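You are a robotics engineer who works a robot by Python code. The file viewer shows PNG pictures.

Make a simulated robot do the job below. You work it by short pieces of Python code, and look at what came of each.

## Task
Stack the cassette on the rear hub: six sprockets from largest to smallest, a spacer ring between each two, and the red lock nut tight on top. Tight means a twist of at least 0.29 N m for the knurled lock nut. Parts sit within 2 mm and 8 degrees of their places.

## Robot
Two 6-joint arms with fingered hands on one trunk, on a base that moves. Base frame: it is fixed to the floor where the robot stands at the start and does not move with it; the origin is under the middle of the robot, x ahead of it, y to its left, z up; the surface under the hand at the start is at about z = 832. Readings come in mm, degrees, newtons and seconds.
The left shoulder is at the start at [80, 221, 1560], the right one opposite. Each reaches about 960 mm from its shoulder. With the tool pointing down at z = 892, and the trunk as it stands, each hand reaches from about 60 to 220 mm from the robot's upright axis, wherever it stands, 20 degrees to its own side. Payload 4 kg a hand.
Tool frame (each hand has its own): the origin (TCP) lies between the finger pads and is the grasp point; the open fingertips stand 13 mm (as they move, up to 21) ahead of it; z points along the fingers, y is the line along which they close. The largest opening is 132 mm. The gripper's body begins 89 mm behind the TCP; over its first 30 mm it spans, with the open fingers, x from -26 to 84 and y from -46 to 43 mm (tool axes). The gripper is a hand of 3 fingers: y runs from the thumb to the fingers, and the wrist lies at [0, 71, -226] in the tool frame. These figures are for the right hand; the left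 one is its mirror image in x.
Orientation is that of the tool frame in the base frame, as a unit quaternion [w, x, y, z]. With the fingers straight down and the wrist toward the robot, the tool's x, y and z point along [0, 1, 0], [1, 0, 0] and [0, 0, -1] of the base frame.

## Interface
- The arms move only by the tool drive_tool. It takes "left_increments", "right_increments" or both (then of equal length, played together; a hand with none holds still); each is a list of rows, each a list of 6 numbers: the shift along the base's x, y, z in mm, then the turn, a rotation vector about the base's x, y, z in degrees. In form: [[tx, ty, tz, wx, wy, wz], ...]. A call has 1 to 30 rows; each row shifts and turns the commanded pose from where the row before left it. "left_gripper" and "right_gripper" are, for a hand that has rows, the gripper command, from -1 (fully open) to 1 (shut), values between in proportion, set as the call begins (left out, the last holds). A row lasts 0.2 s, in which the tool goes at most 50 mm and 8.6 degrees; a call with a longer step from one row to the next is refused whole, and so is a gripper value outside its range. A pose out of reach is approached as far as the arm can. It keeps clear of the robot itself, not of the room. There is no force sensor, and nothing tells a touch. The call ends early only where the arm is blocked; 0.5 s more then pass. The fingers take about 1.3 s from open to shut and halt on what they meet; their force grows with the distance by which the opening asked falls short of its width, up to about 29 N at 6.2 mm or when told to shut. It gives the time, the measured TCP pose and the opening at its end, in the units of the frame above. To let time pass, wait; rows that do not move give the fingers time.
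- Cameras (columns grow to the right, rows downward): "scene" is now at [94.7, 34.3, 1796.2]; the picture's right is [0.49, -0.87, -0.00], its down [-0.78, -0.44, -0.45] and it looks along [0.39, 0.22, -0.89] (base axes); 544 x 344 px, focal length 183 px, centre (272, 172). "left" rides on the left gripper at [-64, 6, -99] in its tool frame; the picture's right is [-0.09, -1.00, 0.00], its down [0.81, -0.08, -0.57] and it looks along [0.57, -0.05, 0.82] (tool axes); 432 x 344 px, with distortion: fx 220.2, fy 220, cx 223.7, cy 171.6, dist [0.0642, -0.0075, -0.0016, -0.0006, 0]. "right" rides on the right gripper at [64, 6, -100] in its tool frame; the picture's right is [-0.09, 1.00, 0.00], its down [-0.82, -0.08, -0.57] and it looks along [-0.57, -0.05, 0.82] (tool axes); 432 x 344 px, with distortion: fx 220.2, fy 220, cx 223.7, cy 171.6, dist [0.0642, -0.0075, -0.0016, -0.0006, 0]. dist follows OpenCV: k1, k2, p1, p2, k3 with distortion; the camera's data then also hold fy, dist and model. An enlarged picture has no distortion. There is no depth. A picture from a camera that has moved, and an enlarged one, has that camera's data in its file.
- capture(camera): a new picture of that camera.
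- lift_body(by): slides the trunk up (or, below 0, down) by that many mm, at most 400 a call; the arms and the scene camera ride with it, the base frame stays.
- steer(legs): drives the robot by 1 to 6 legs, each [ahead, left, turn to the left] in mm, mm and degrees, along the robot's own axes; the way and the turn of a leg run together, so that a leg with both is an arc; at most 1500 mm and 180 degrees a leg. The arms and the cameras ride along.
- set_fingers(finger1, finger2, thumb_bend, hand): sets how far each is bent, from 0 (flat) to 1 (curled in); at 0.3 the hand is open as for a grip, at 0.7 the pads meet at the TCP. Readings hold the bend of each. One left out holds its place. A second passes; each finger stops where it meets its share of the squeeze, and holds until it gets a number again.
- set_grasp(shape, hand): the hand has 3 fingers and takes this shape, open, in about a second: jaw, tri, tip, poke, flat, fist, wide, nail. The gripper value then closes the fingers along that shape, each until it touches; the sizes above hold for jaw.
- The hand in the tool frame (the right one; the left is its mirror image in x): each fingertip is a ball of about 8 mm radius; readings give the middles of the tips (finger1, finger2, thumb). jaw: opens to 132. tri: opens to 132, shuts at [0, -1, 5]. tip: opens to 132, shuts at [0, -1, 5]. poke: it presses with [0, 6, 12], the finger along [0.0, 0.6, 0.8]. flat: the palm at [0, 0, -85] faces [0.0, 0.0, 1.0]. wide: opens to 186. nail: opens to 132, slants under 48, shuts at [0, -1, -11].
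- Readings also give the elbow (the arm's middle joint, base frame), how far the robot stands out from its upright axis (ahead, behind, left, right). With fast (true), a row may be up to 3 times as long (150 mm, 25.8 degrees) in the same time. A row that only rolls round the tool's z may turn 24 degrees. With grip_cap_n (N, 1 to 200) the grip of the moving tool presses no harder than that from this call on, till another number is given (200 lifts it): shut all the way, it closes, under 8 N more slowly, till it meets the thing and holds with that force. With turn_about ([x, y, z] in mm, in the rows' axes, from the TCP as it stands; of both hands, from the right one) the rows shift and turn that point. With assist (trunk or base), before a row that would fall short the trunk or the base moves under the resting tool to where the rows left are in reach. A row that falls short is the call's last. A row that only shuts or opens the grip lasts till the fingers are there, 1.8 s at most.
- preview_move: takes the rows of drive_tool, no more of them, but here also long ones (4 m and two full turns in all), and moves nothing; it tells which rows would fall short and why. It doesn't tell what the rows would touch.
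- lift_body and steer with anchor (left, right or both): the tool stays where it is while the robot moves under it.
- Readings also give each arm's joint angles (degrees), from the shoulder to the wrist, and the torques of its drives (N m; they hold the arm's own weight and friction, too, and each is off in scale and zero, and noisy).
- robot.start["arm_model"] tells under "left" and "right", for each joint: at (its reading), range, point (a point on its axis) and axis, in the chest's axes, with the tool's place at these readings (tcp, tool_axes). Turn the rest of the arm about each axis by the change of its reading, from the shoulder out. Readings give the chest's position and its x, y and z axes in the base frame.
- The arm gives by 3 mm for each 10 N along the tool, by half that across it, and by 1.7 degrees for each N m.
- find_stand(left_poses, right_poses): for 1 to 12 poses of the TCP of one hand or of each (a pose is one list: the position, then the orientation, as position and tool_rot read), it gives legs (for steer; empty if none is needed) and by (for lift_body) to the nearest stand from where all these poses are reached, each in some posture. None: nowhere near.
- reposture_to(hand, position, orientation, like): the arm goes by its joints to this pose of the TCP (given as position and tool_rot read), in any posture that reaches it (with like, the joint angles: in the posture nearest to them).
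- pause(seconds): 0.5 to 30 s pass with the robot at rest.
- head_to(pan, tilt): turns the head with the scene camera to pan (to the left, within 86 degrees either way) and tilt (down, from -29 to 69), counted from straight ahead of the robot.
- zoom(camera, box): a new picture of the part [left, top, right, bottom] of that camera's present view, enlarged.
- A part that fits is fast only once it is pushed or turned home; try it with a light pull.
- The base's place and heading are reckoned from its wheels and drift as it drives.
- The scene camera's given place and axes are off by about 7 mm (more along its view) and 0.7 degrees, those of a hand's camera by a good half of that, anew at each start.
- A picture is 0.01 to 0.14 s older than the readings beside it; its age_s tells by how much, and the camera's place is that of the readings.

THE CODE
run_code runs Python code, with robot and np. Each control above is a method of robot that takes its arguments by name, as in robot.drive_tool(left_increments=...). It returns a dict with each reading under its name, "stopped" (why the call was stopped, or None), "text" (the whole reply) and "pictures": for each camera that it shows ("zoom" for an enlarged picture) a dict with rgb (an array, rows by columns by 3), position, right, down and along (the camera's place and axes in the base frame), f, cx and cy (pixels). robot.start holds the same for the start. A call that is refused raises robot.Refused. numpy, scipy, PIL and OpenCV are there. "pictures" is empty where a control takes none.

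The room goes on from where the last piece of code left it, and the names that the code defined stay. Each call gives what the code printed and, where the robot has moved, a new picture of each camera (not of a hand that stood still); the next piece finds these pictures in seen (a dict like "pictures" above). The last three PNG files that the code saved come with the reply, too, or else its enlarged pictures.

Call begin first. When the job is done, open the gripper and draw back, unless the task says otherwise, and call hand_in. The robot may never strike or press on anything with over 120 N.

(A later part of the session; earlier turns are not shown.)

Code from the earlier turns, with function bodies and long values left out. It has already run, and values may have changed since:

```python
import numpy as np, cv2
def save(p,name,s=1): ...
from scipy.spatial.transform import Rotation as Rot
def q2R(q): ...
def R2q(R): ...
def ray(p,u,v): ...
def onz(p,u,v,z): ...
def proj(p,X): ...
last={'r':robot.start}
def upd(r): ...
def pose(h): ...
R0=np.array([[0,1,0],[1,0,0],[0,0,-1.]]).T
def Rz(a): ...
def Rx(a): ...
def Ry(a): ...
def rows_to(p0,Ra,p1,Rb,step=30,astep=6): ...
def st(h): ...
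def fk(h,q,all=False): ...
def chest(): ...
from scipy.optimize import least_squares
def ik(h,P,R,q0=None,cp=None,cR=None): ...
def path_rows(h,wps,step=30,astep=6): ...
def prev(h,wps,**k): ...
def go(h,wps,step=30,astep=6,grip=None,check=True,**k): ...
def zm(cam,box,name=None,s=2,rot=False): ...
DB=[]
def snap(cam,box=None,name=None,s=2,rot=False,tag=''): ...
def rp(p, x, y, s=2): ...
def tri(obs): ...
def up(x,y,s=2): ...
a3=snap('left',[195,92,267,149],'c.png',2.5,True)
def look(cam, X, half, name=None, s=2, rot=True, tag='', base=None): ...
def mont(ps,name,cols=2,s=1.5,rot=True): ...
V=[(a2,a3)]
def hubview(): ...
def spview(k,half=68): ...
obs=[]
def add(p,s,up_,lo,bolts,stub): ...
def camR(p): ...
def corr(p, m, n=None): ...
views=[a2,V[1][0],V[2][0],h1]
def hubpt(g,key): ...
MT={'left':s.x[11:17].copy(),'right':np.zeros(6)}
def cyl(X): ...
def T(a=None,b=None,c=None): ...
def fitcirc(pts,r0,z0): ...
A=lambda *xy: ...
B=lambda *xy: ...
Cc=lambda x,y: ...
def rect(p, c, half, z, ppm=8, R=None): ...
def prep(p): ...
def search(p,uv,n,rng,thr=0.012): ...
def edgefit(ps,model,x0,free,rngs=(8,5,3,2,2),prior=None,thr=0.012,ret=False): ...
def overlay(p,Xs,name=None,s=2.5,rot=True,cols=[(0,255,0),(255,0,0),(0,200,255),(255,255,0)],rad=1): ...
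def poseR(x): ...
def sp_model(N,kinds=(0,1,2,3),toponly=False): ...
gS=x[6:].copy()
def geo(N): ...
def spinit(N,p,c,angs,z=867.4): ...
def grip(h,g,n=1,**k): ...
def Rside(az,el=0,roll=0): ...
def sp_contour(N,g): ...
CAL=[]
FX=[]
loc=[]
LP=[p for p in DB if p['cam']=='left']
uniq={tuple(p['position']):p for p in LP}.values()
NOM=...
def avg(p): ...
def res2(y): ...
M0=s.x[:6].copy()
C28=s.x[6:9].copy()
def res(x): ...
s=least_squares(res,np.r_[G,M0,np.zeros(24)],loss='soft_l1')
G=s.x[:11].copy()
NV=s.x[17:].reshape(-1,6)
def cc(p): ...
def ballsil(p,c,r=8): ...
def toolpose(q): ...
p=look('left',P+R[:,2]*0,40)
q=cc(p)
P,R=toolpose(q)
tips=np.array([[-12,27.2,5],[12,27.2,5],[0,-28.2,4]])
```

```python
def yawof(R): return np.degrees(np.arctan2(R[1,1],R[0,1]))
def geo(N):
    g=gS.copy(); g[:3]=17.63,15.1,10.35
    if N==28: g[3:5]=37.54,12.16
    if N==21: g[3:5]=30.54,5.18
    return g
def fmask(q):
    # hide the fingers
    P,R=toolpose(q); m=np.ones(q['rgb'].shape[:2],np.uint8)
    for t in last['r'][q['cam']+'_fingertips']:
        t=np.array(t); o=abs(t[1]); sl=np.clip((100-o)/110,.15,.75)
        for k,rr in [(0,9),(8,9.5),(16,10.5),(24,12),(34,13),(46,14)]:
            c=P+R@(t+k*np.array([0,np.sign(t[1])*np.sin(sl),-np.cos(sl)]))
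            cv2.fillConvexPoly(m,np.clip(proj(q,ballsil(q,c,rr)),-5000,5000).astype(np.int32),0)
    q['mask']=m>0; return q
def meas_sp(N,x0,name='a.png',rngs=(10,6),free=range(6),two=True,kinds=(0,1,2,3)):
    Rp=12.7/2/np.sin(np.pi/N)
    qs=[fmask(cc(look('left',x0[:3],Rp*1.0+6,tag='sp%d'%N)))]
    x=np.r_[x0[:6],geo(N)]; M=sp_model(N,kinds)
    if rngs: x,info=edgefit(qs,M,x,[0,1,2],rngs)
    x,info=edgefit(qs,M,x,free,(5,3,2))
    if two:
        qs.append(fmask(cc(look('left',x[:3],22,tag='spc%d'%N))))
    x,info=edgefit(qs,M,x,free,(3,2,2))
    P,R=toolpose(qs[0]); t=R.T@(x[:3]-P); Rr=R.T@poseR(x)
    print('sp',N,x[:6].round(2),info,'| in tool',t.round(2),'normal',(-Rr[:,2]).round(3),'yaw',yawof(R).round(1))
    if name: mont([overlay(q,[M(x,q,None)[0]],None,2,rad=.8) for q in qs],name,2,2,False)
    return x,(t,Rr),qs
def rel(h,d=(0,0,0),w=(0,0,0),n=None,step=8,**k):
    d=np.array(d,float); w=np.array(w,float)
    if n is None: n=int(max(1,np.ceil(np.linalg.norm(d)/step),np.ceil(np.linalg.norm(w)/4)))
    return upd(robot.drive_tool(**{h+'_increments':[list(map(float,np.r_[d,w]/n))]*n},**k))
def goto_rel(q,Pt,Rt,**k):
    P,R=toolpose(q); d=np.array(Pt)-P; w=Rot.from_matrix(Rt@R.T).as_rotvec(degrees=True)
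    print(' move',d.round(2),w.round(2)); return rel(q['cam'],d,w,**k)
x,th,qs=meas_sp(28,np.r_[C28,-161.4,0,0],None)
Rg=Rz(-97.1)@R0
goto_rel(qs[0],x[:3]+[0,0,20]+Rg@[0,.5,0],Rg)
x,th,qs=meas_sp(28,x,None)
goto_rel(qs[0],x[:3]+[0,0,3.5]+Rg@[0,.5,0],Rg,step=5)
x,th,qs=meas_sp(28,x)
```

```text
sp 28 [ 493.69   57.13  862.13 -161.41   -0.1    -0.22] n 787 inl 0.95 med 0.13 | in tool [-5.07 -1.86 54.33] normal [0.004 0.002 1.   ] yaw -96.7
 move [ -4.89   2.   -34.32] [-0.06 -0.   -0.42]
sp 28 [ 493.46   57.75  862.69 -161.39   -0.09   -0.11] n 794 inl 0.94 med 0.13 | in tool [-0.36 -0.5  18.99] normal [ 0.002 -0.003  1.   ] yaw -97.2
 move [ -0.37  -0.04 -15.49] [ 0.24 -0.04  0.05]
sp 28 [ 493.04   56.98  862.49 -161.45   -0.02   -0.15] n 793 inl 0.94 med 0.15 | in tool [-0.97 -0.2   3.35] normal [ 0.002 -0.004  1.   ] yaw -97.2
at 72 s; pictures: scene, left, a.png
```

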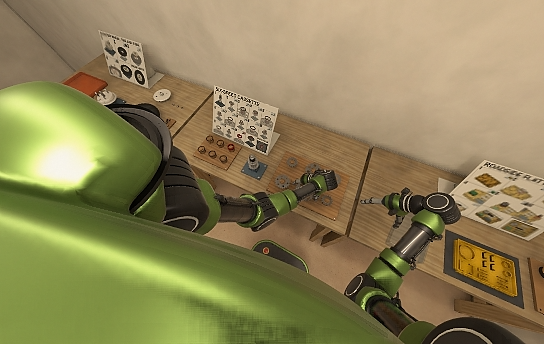

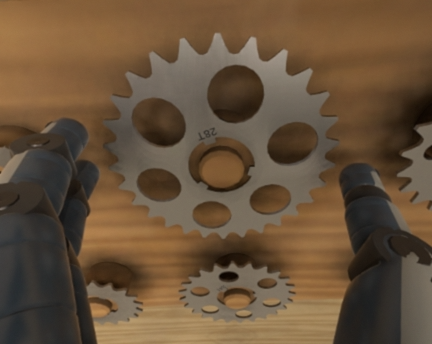

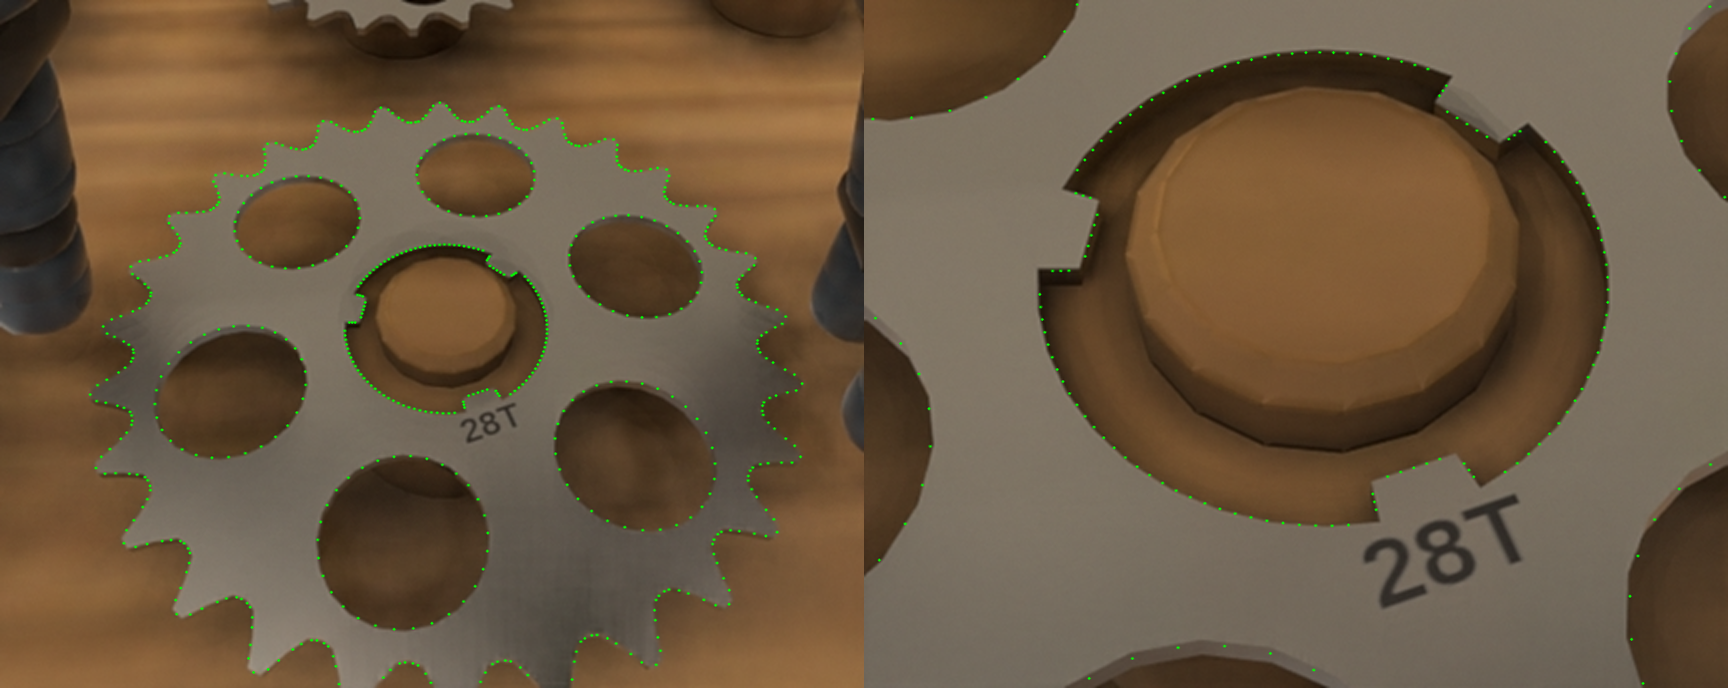

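```python
goto_rel(qs[0],x[:3]+[0,0,3.4]+Rg@[0,.5,0],Rg,step=5)
x,th,qs=meas_sp(28,x,None)
grip('left',1,1,grip_cap_n=12); 
r=upd(robot.pause(seconds=.5)); print(r['left_opening'],r['left_fingertips'])
x,th,qs=meas_sp(28,x)
```

```text
move [-1.   -0.19  0.05] [0.21 0.02 0.12]
sp 28 [ 493.08   57.48  863.33 -161.48    0.08   -0.04] n 801 inl 0.96 med 0.14 | in tool [ 0.18 -0.11  3.66] normal [0.002 0.007 1.   ] yaw -97.3
1 open 110.4 [[-11.9, 62.8, 5.5], [12.3, 63.9, 5.4], [0.3, -62.5, 5.0]] [0.36, 0.36, 0.38]
110.4 [[-11.9, 62.8, 5.5], [12.0, 62.8, 4.7], [0.3, -62.5, 5.0]]
sp 28 [ 493.84   55.35  863.21 -162.27    0.04   -0.13] n 756 inl 0.93 med 0.17 | in tool [1.27 1.86 3.65] normal [0.002 0.006 1.   ] yaw -97.3
at 75 s; pictures: scene, left, a.png
```

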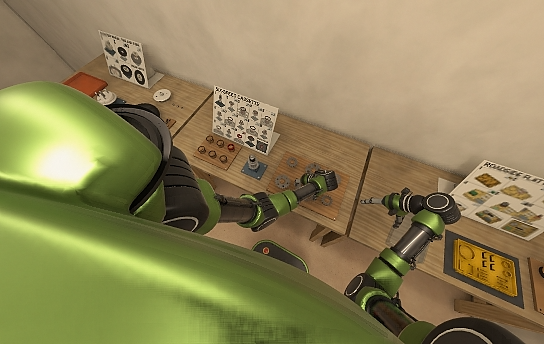

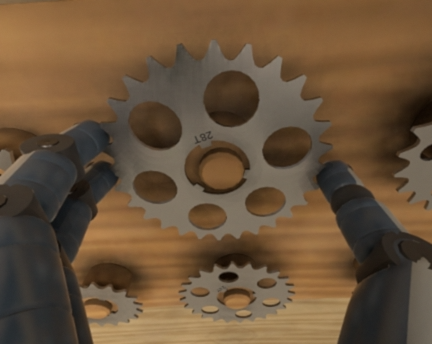

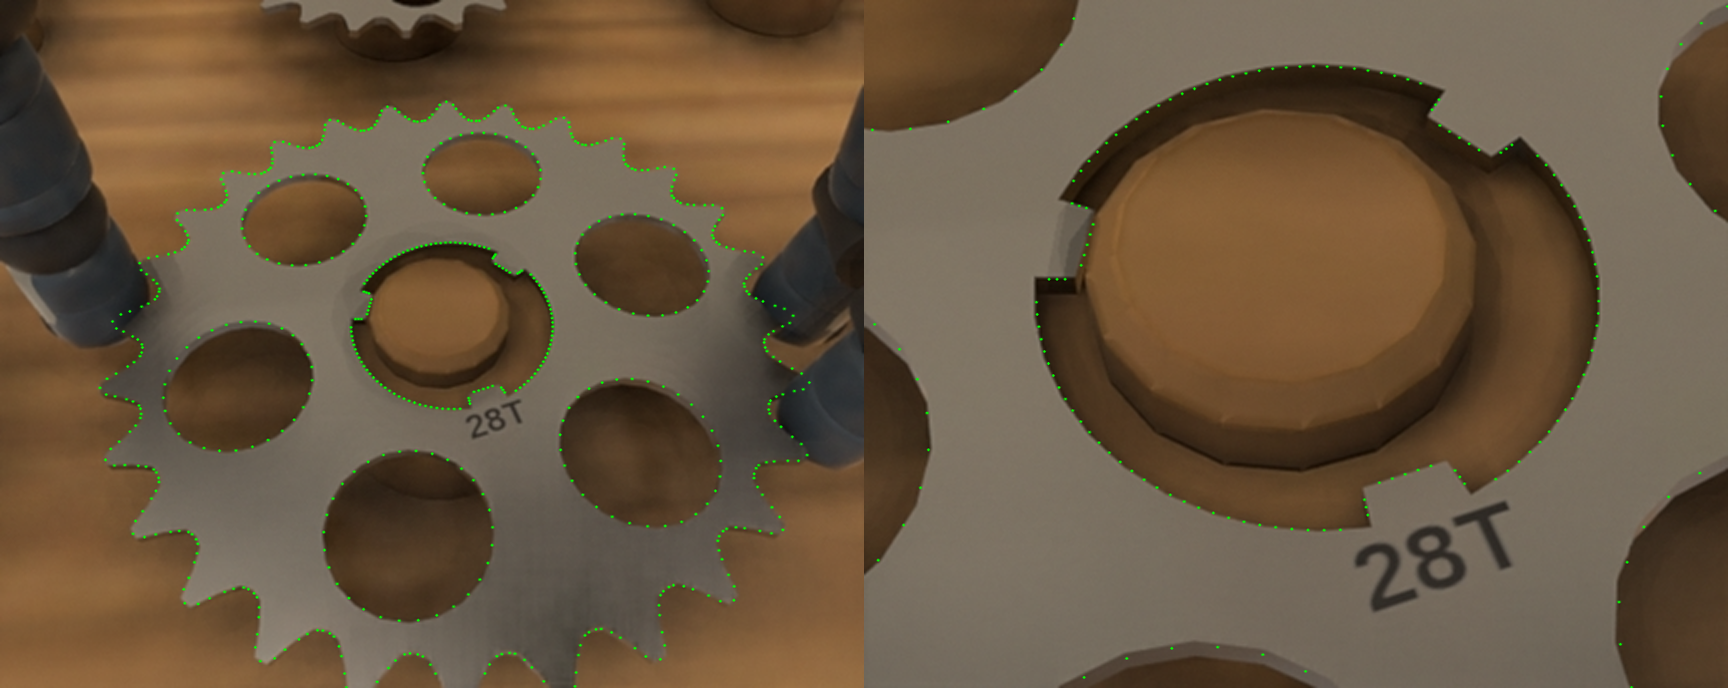

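```python
def held(th):
    P,R=pose('left'); t,Rr=th; Rw=R@Rr; z_=Rw[:,2]
    ax=np.cross([0,0,1],z_); rv=np.degrees(ax/ max(np.linalg.norm(ax),1e-9)*np.arcsin(min(1,np.linalg.norm(ax))))
    Ry_=Rot.from_rotvec(rv,degrees=True).as_matrix().T@Rw
    return np.r_[P+R@t,np.degrees(np.arctan2(Ry_[1,0],Ry_[0,0])),rv[:2]]
rel('left',[0,.7,4],step=2)
x,th,qs=meas_sp(28,held(th),None)
rel('left',[0,0,30],step=6)
x,th,qs=meas_sp(28,held(th))
```

```text
sp 28 [ 492.7    55.5   865.49 -162.23    0.04   -0.02] n 751 inl 0.92 med 0.18 | in tool [1.34 1.81 3.8 ] normal [0.    0.006 1.   ] yaw -97.2
sp 28 [ 492.05   55.45  898.26 -162.05    0.22   -2.01] n 315 inl 0.50 med 0.70 | in tool [0.22 1.4  2.1 ] normal [ 0.035 -0.002  0.999] yaw -97.2
at 79 s; pictures: scene, left, a.png
```

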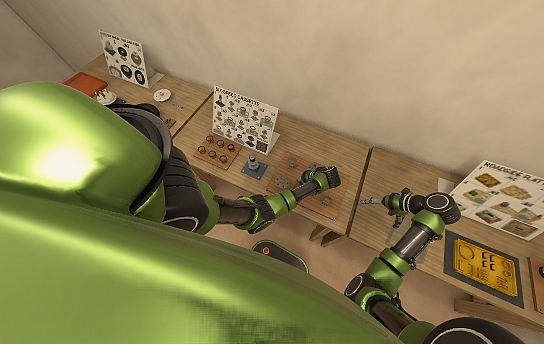

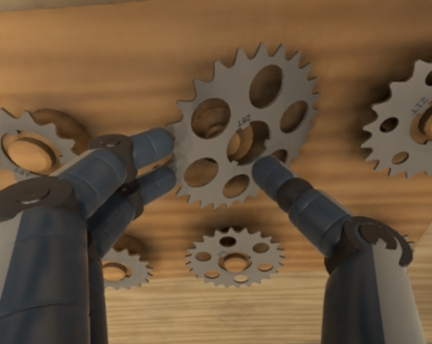

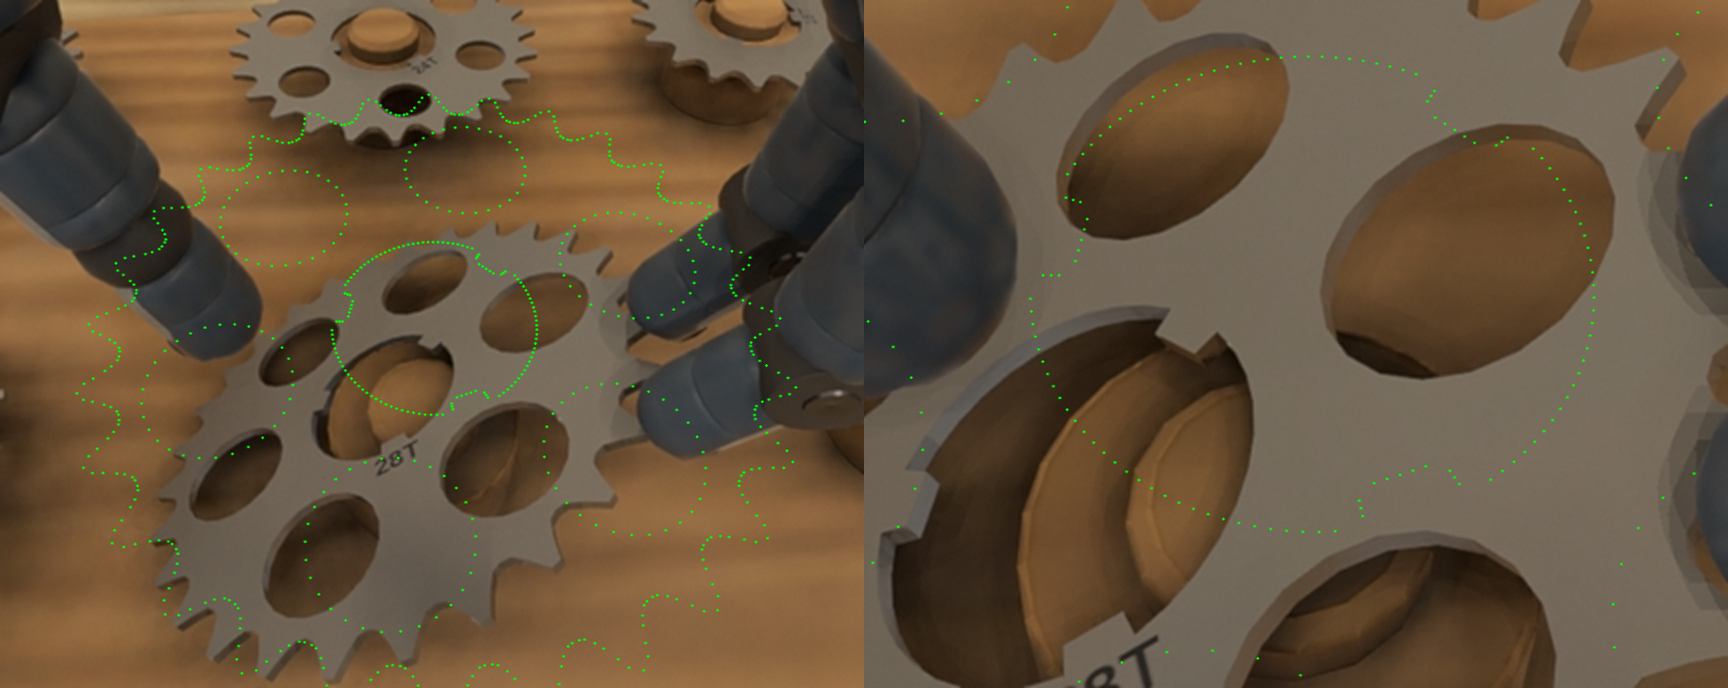

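```python
print(last['r']['text'])
q=qs[0]
# hole centres and bore centre as marked in the picture
pts2=[(424,283),(534,312),(504,459),(321,555),(235,474),(299,352),(383,397)]
angs=[-161.4+30+60*k for k in (2,1,0,5,4,3)]
L=np.array([[37.54*np.cos(np.radians(a+161.4)),37.54*np.sin(np.radians(a+161.4)),0] for a in angs]+[[0,0,0]])
uv=np.array([rp(q,*p_,2) for p_ in pts2])
s=least_squares(lambda y:(proj(q,L@poseR(y).T+y[:3])-uv).ravel(),[493,57,870,-161,-25,0]); print(s.x.round(1),np.abs(s.fun).max())
q2=cc(look('left',s.x[:3],62)); fmask(q2)
x,info=edgefit([q2],sp_model(28),np.r_[s.x,geo(28)],range(6),(5,3,2)); print(x[:6].round(2),info)
overlay(q2,[sp_model(28)(x,q2,None)[0]],'a.png',2.5)
P,R=toolpose(q2)
for t in last['r']['left_fingertips']:
    X=P+R@t; l=poseR(x).T@(X-x[:3]); print(X.round(1),np.hypot(*l[:2]).round(1),l.round(1))
sc=look('scene',x[:3],110,'b.png',2,False)
look('right',x[:3],90,'c.png',2,False);
```

```text
t: 77.7
left_position: [492.1, 56.5, 900.5]
left_tool_rot: [-0.003, 0.998, -0.063, 0.0]
left_opening: 68.7
left_shape: jaw
left_bend: [0.47, 0.47, 0.51]
left_fingertips: [[-12.0, 45.9, 5.1], [12.4, 45.1, 4.8], [-0.2, -41.8, 3.6]]
left_joint angles: [-30.3, 14.4, 0.0, 68.5, -37.1, -99.0, -67.5]
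left_joint torques: [-1.02, 11.99, -1.61, 8.84, -0.31, -0.52, 0.29]
left_elbow: [192.4, 154.7, 1207.4]
right_position: [479.5, -261.8, 1039.5]
right_tool_rot: [-0.002, 0.996, -0.089, 0.001]
right_opening: 131.9
right_shape: jaw
right_bend: [0.3, 0.3, 0.3]
right_fingertips: [[12.0, 73.7, 4.7], [-11.2, 74.4, 4.6], [-0.1, -75.6, 4.0]]
right_joint angles: [16.1, 4.0, 0.0, 105.2, 42.6, -108.1, 98.3]
right_joint torques: [1.32, 8.52, 1.07, 6.92, 0.17, 0.35, 0.36]
right_elbow: [140.2, -239.3, 1188.5]
left joints allow a turn about the tool's z of: [100.0, -40.0]
trunk travel left (down, up): [-813.0, 27.0]
robot x, y, heading: [2.8, 1.7, 0.1]
stands out: [568.0, 290.0, 318.0, 391.0]
chest position: [3.3, -1.8, 1560.4]
chest axes: [[1.0, 0.0, -0.0022], [0.0, 1.0, 0.0007], [0.0022, -0.0007, 1.0]]
head pan, tilt: [29.4, 62.9]
[ 496.8   66.3  863.3 -164.4  -25.5   16.1] 0.7701759684507863
[ 496.77   66.2   863.3  -164.65  -24.99   16.73] n 380 inl 0.46 med 0.75
[474.4  12.9 894.9] 65.9 [41.9 50.8 -1.1]
[498.7  10.6 895.2] 63.9 [20.4 60.6  5. ]
[497.1  98.4 897. ] 18.8 [  6.7 -17.6  42.7]
at 81 s; pictures: a.png, b.png, c.png
```

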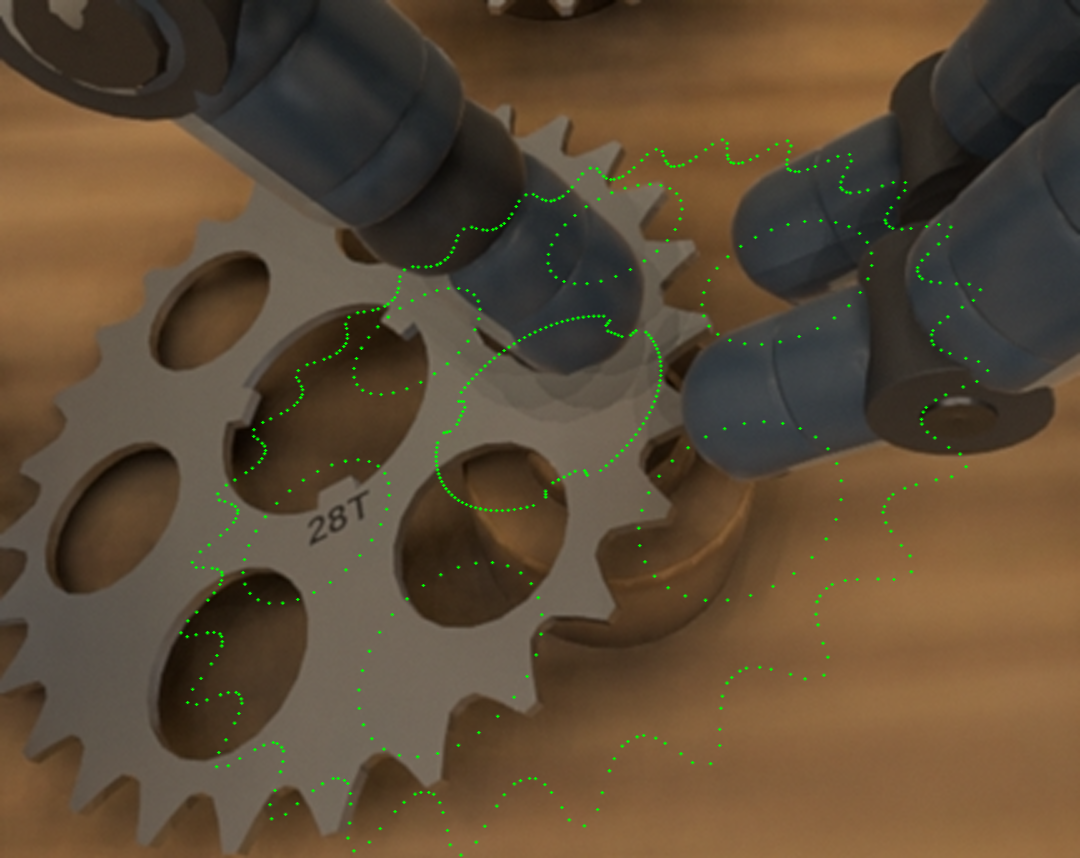

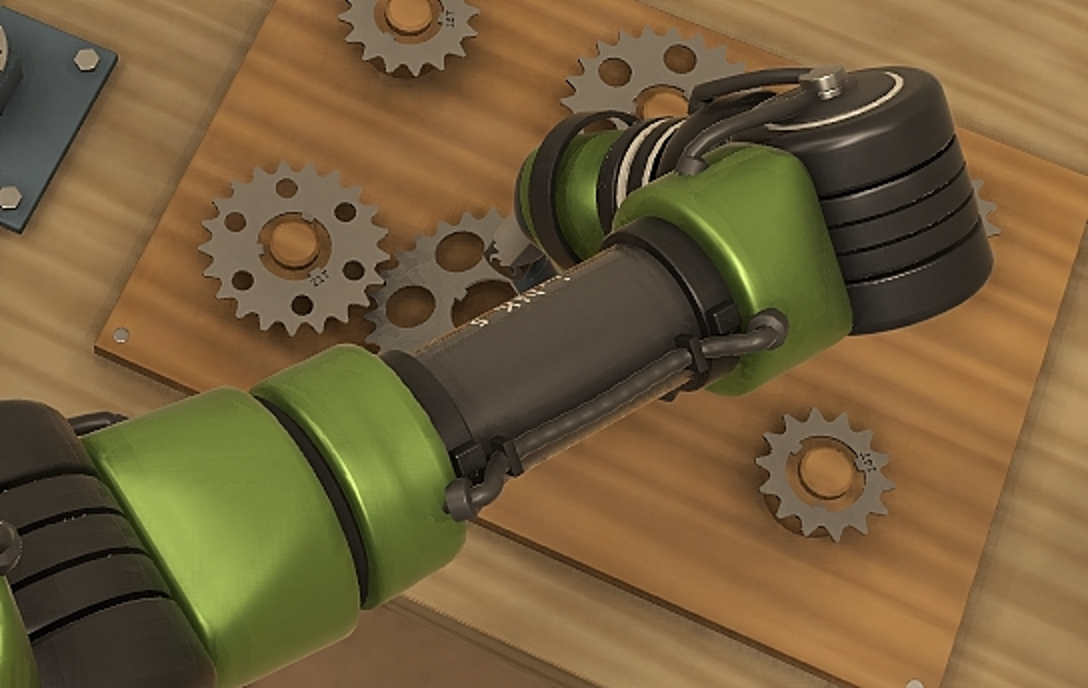

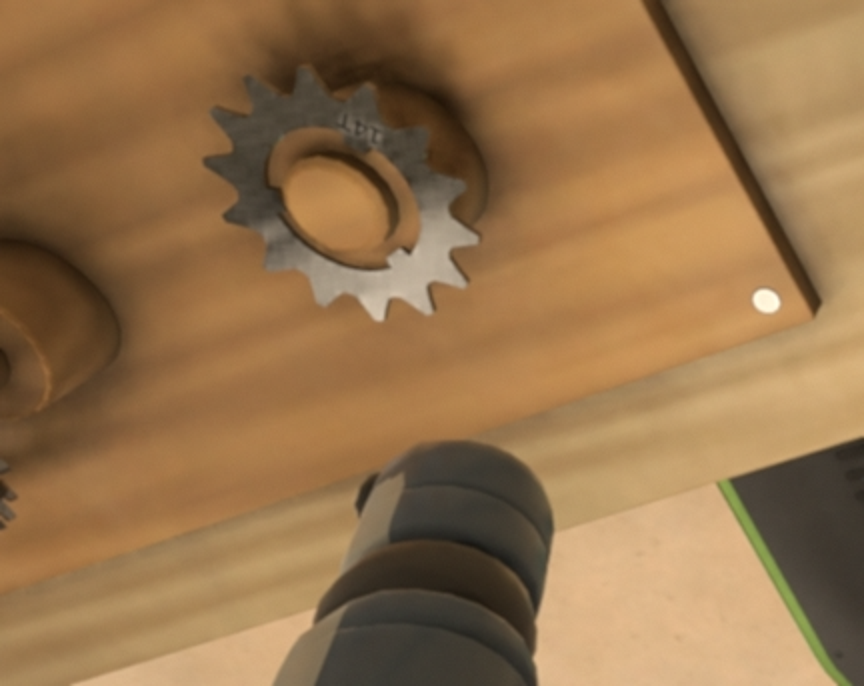

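```python
grip('left',0.0,1)
rel('left',[0,0,35],step=10)
grip('left',-1,1)
rel('left',[0,35,10],step=15)
p=look('left',[497,105,860],75,'a.png',2.5)
```

```text
0.0 open 65.3 [[-11.6, 40.8, 5.2], [11.3, 40.2, 5.4], [0.1, -41.7, 4.1]] [0.5, 0.5, 0.5]
-1 open 130.3 [[-12.4, 74.4, 5.1], [12.3, 73.5, 5.0], [0.4, -75.0, 3.9]] [0.3, 0.3, 0.31]
at 85 s; pictures: scene, left, a.png
```

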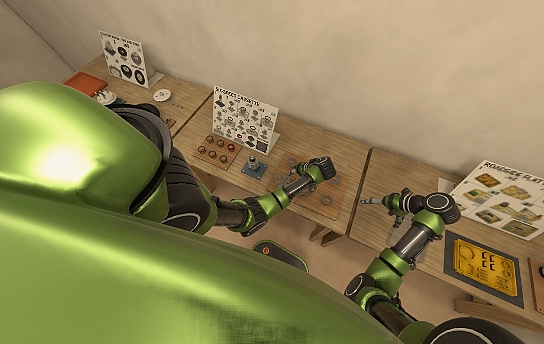

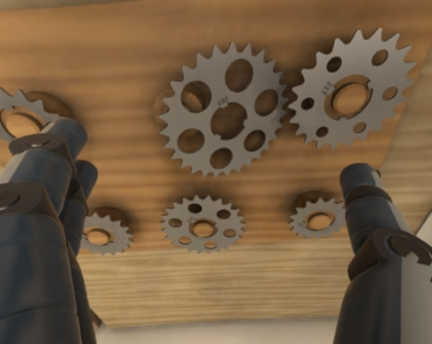

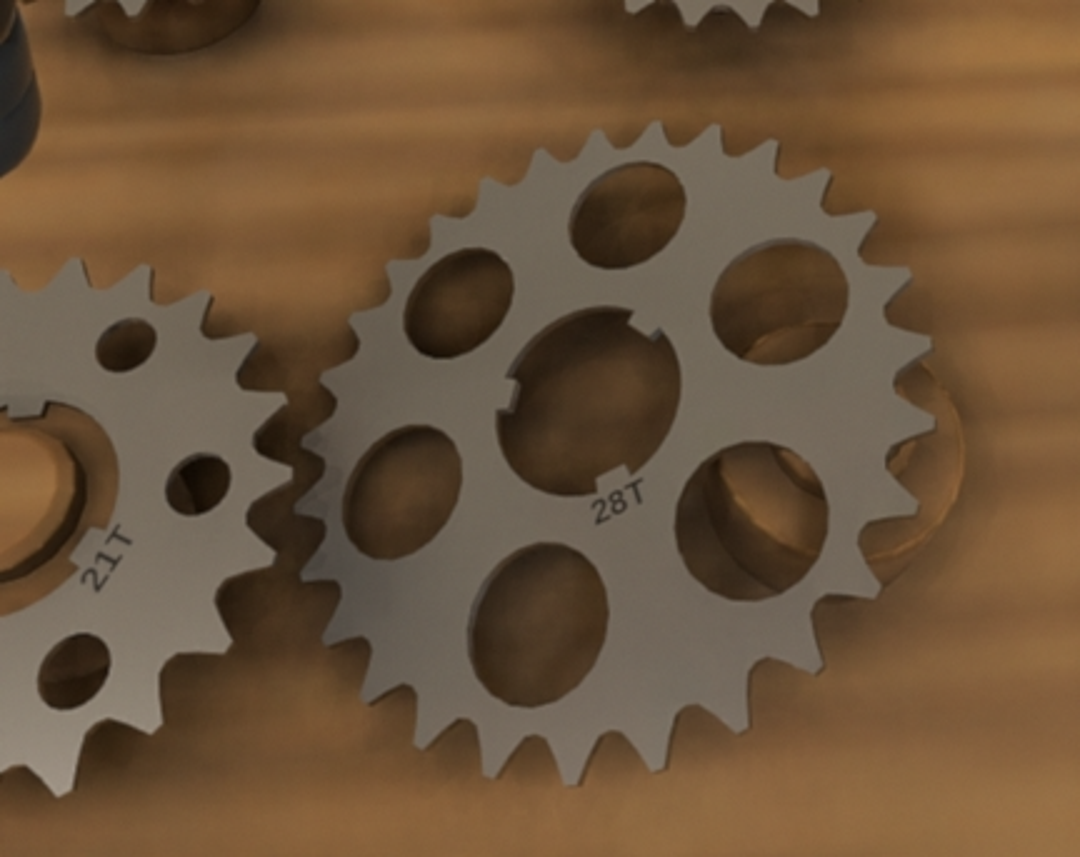

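```python
q=cc(p)
pts2=[(628,215),(779,301),(752,521),(538,623),(402,492),(459,303),(589,400)]
uv=np.array([rp(q,*p_,2.5) for p_ in pts2])
s=least_squares(lambda y:(proj(q,L@poseR(y).T+y[:3])-uv).ravel(),[493,97,855,-161,-25,0]); print(s.x.round(1),np.abs(s.fun).max())
x,info=edgefit([q],sp_model(28),np.r_[s.x,geo(28)],range(6),(5,3,2)); print(x[:6].round(2),info)
overlay(q,[sp_model(28)(x,q,None)[0]],'a.png',2.5)
X28=x.copy(); Rs=poseR(x); print(Rs[:,2])
a=np.radians(np.arange(0,360,30.)); print((np.c_[56.7*np.cos(a),56.7*np.sin(a),0*a-2]@Rs.T+x[:3]).round(1))
x21,_,_=meas_sp(21,np.r_[485,192,862.5,-115.4,0,0],'b.png')
```

```text
[ 502.6   98.8  855.1 -163.3  -21.7    2.9] 0.6207925891391142
[ 502.98   99.18  855.18 -163.26  -21.8     2.9 ] n 667 inl 0.99 med 0.12
[0.04937799 0.37122832 0.92722778]
[[448.8  83.8 862.1]
 [464.5  60.5 870.6]
 [490.4  47.3 874.5]
 [519.7  47.9 872.7]
 [544.5  62.  865.7]
 [558.1  85.8 855.4]
 [557.  113.1 844.6]
 [541.3 136.4 836.1]
 [515.3 149.6 832.2]
 [486.1 149.  834. ]
 [461.3 134.9 840.9]
 [447.6 111.  851.2]]
sp 21 [ 485.15  192.52  861.18 -115.39    0.02   -0.04] n 729 inl 0.88 med 0.16 | in tool [-20.06 -98.19  83.74] normal [0.001 0.004 1.   ] yaw -97.2
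at 85 s; pictures: a.png, b.png
```

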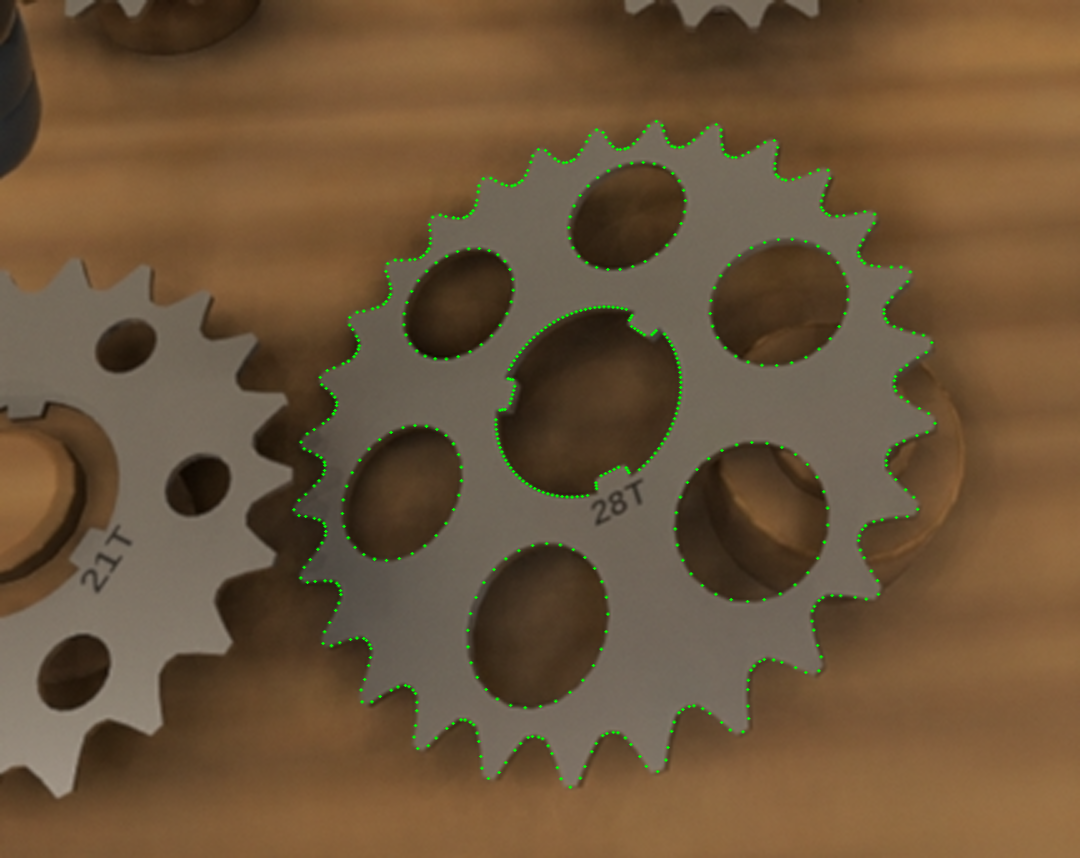

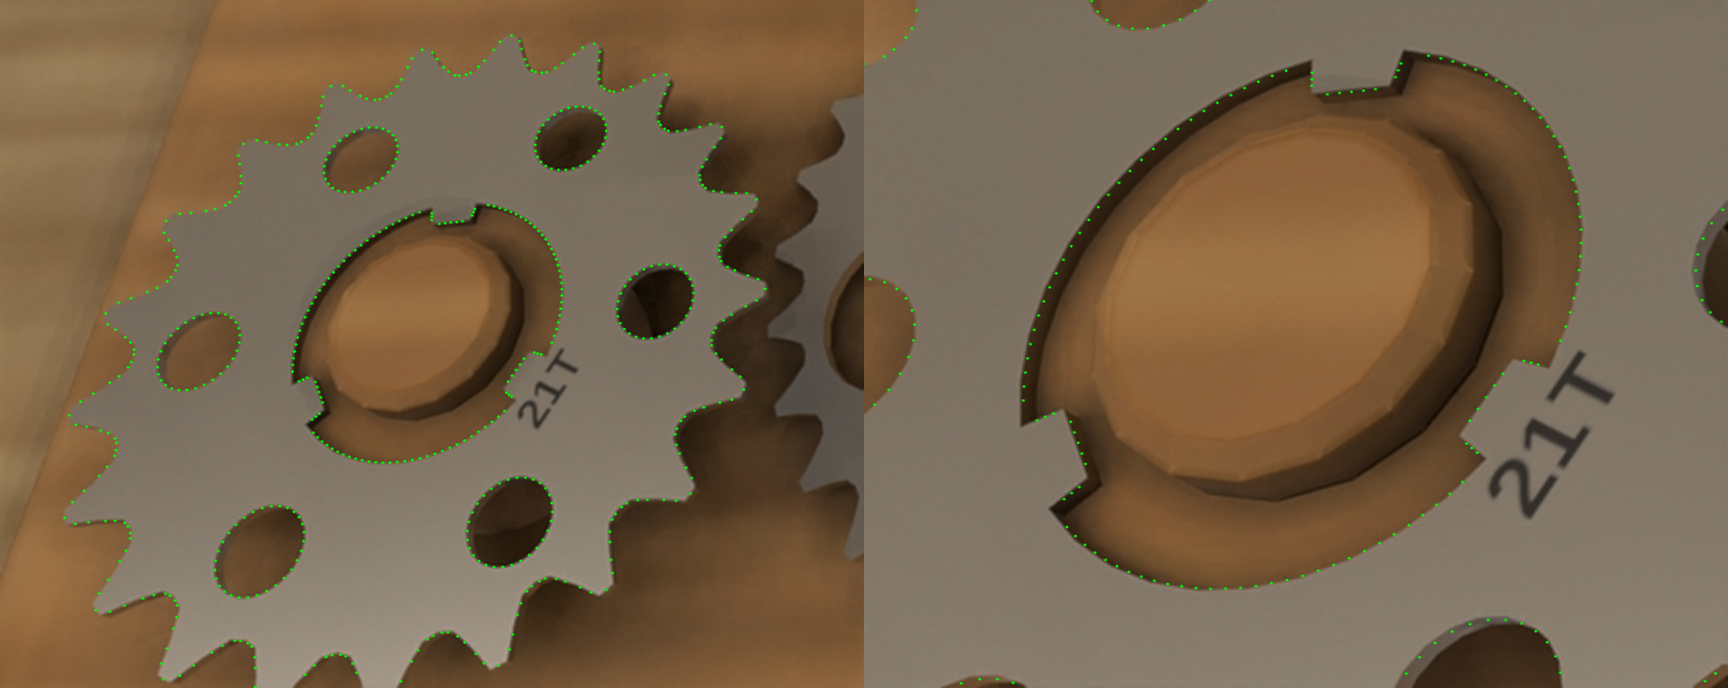

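```python
def gval(op): return float(np.clip(1-op/66.,-1,1))
def RP(N): return 12.7/2/np.sin(np.pi/N)
Rg=Rz(-130)@R0
grip('left',gval(2*RP(21)+6+14),1)
r=go('left',[(x21[:3]+[0,0,70],Rg),(x21[:3]+[0,0,25],Rg)],step=20)
x,th,qs=meas_sp(21,x21,None)
off=np.array([.5,1.,3.2])
goto_rel(qs[0],x[:3]-Rg@off,Rg,step=5)
x,th,qs=meas_sp(21,x,None)
goto_rel(qs[0],x[:3]-Rg@off,Rg,step=5)
x,th0,qs=meas_sp(21,x,None)
grip('left',gval(76),1,grip_cap_n=12)
x,th,qs=meas_sp(21,x)
```

```text
-0.5941019390237372 open 105.0 [[-12.0, 60.3, 4.8], [12.4, 59.7, 3.8], [0.2, -60.2, 4.1]] [0.38, 0.38, 0.38]
sp 21 [ 484.81  192.14  862.15 -115.4    -0.03    0.  ] n 746 inl 0.89 med 0.17 | in tool [ 1.24  0.54 24.53] normal [ 0.003 -0.005  1.   ] yaw -129.8
 move [  0.73  -0.2  -21.33] [ 0.17 -0.31 -0.22]
sp 21 [ 484.99  192.35  862.84 -115.34    0.01   -0.05] n 752 inl 0.88 med 0.16 | in tool [1.01 1.31 3.16] normal [-0.001  0.002  1.   ] yaw -129.8
 move [ 0.21 -0.56  0.03] [-0.08  0.16 -0.24]
sp 21 [ 485.63  192.08  862.87 -115.4    -0.01   -0.1 ] n 750 inl 0.88 med 0.16 | in tool [0.6  0.9  3.43] normal [0.    0.002 1.   ] yaw -130.2
-0.1515151515151516 open 80.3 [[-11.5, 50.0, 5.7], [12.5, 48.9, 4.8], [-0.2, -48.4, 3.9]] [0.45, 0.45, 0.46]
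sp 21 [ 486.07  191.76  862.38 -115.2     0.17   -0.2 ] n 728 inl 0.88 med 0.17 | in tool [0.55 0.45 3.26] normal [ 0.001 -0.002  1.   ] yaw -130.3
at 92 s; pictures: scene, left, a.png
```

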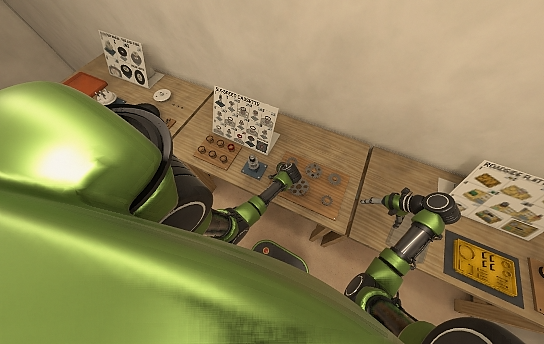

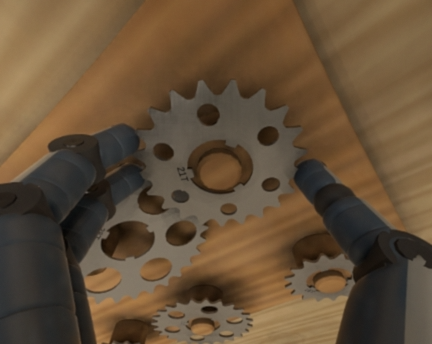

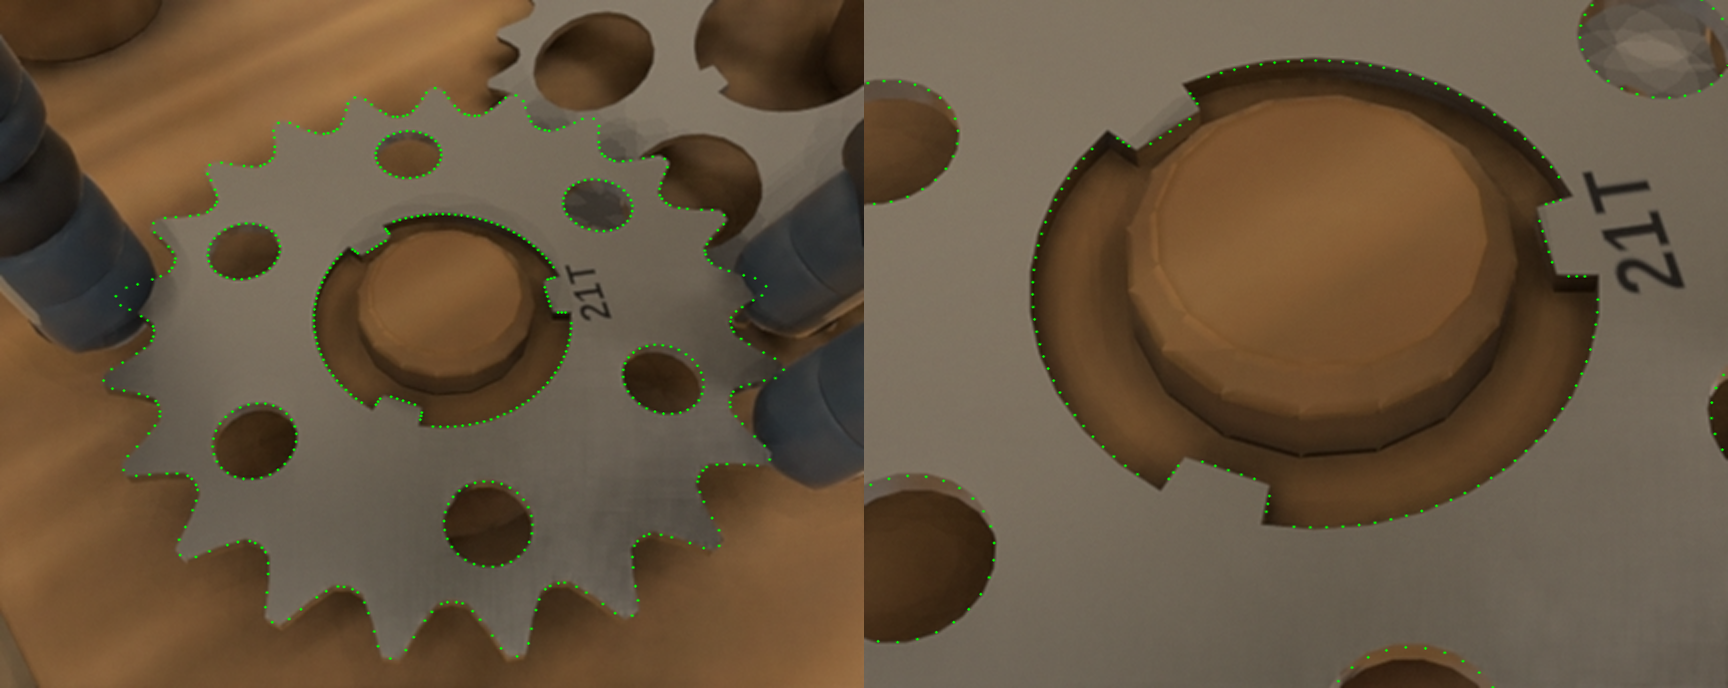

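```python
rel('left',[0,0,2.5],step=1)
x,th,qs=meas_sp(21,held(th),None,rngs=(5,),two=False)
for dt in (1,2,4,8,15):
    r=upd(robot.pause(seconds=dt)); print(r['t'],r['left_opening'],r['left_fingertips'])
    x,th,qs=meas_sp(21,held(th),None,rngs=(5,),two=False)
    if r['left_opening']<78: break
x,th,qs=meas_sp(21,held(th),rngs=(5,))
```

```text
sp 21 [ 485.88  191.5   864.58 -115.19    0.22   -0.2 ] n 546 inl 0.97 med 0.11 | in tool [0.6  0.44 3.31] normal [ 0.001 -0.002  1.   ] yaw -130.3
94.1 80.2 [[-11.5, 50.0, 5.7], [12.5, 48.9, 4.8], [-0.2, -48.4, 3.9]]
sp 21 [ 485.68  191.42  864.63 -115.19    0.22   -0.21] n 549 inl 0.98 med 0.11 | in tool [0.6  0.42 3.31] normal [ 0.001 -0.003  1.   ] yaw -130.3
96.1 80.2 [[-11.5, 50.0, 5.7], [12.5, 48.9, 4.8], [-0.2, -48.4, 3.9]]
sp 21 [ 485.72  191.39  864.62 -115.19    0.21   -0.21] n 549 inl 0.99 med 0.11 | in tool [0.61 0.45 3.32] normal [ 0.001 -0.002  1.   ] yaw -130.3
100.1 80.2 [[-11.5, 50.0, 5.7], [12.5, 48.9, 4.8], [-0.2, -48.4, 3.9]]
sp 21 [ 485.73  191.42  864.62 -115.19    0.22   -0.21] n 550 inl 0.98 med 0.11 | in tool [0.6  0.42 3.31] normal [ 0.001 -0.003  1.   ] yaw -130.3
108.1 80.2 [[-11.5, 50.0, 5.7], [12.5, 48.9, 4.8], [-0.2, -48.4, 3.9]]
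sp 21 [ 485.72  191.39  864.62 -115.19    0.21   -0.21] n 548 inl 0.99 med 0.11 | in tool [0.61 0.45 3.32] normal [ 0.001 -0.003  1.   ] yaw -130.3
123.1 80.2 [[-11.5, 50.0, 5.7], [12.5, 48.9, 4.8], [-0.2, -48.4, 3.9]]
sp 21 [ 485.73  191.42  864.63 -115.19    0.22   -0.21] n 549 inl 0.99 med 0.11 | in tool [0.6  0.42 3.31] normal [ 0.001 -0.003  1.   ] yaw -130.3
sp 21 [ 485.7   191.41  864.68 -115.19    0.22   -0.23] n 734 inl 0.88 med 0.16 | in tool [0.58 0.45 3.26] normal [ 0.001 -0.003  1.   ] yaw -130.3
at 123 s; pictures: scene, a.png
```

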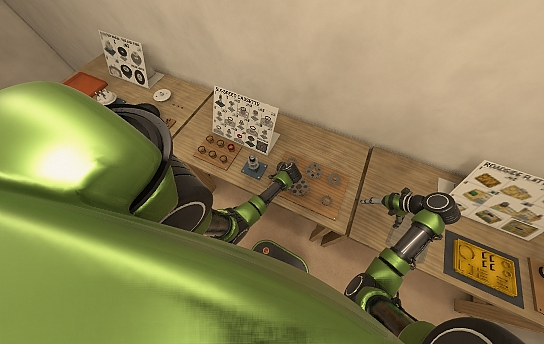

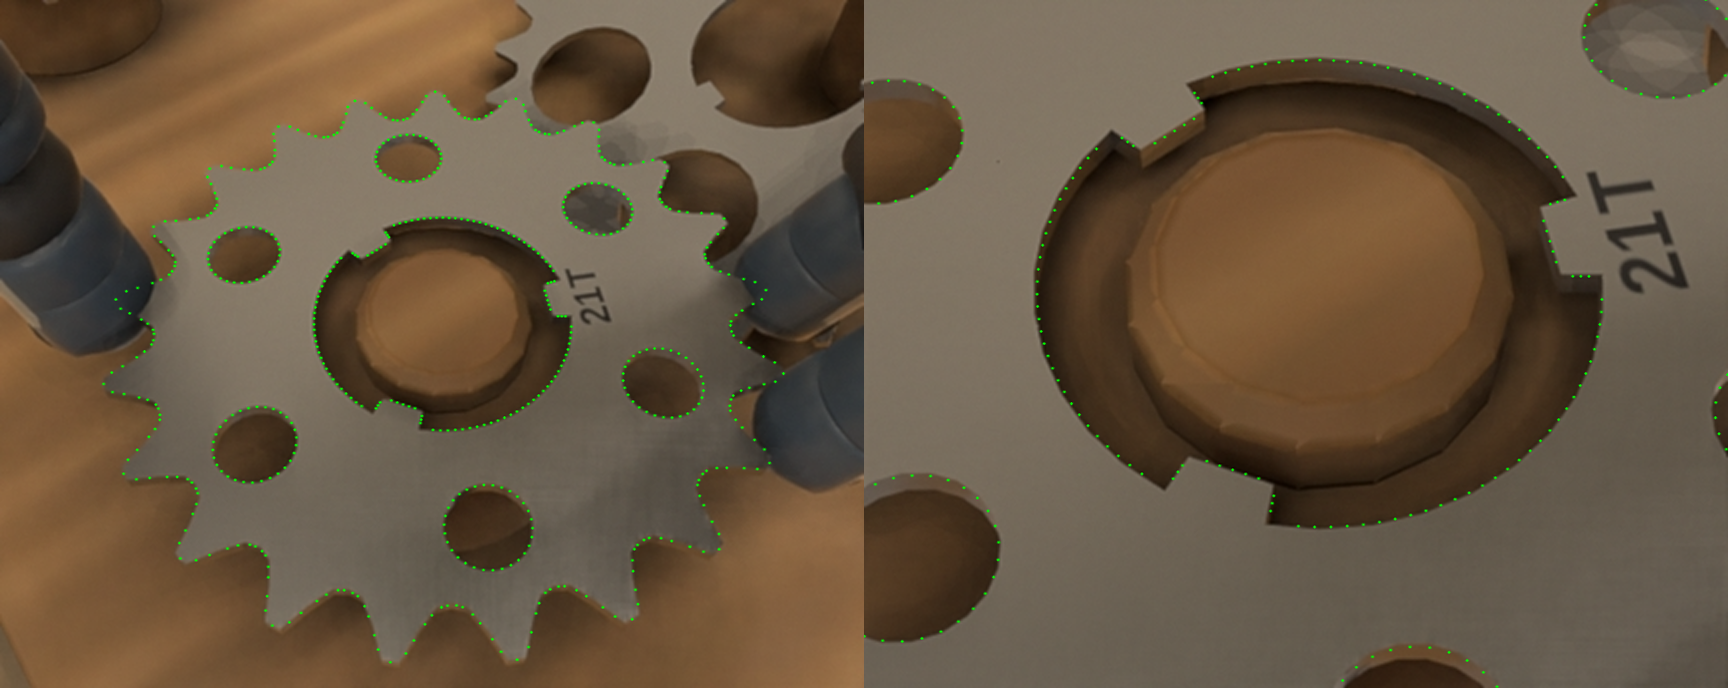

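```python
for k in range(3):
    rows=[[0,0,3,0,0,0],[0,0,-3,0,0,0]]*5 if k==0 else ([[0,0,1.5,0,0,3]]*2+[[0,0,-1.5,0,0,-3]]*2)*5
    r=upd(robot.drive_tool(left_increments=rows)); print(r['t'],r['left_opening'],r['left_fingertips'])
    x,th,qs=meas_sp(21,held(th),None,rngs=(5,),two=False)
    if r['left_opening']<78: break
x,th,qs=meas_sp(21,held(th),rngs=(5,))
```

```text
125.4 80.2 [[-11.5, 50.0, 5.7], [12.5, 48.9, 4.8], [-0.2, -48.4, 3.9]]
sp 21 [ 484.33  192.2   863.72 -115.21    0.23   -0.22] n 547 inl 0.97 med 0.11 | in tool [0.58 0.44 3.33] normal [ 0.001 -0.003  1.   ] yaw -130.3
129.9 80.2 [[-11.5, 50.0, 5.7], [12.5, 48.9, 4.8], [-0.2, -48.4, 3.9]]
sp 21 [ 485.62  190.58  865.28 -114.91    0.15   -0.02] n 545 inl 0.97 med 0.11 | in tool [0.59 0.45 3.34] normal [ 0.001 -0.002  1.   ] yaw -130.0
134.3 80.2 [[-11.5, 50.0, 5.7], [12.5, 48.9, 4.8], [-0.2, -48.4, 3.9]]
sp 21 [ 484.97  192.29  862.91 -114.98    0.1    -0.19] n 545 inl 0.97 med 0.10 | in tool [0.58 0.46 3.34] normal [ 0.001 -0.003  1.   ] yaw -130.0
sp 21 [ 484.95  192.31  862.97 -114.98    0.11   -0.19] n 723 inl 0.86 med 0.16 | in tool [0.56 0.46 3.28] normal [ 0.001 -0.003  1.   ] yaw -130.0
at 134 s; pictures: scene, a.png
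```

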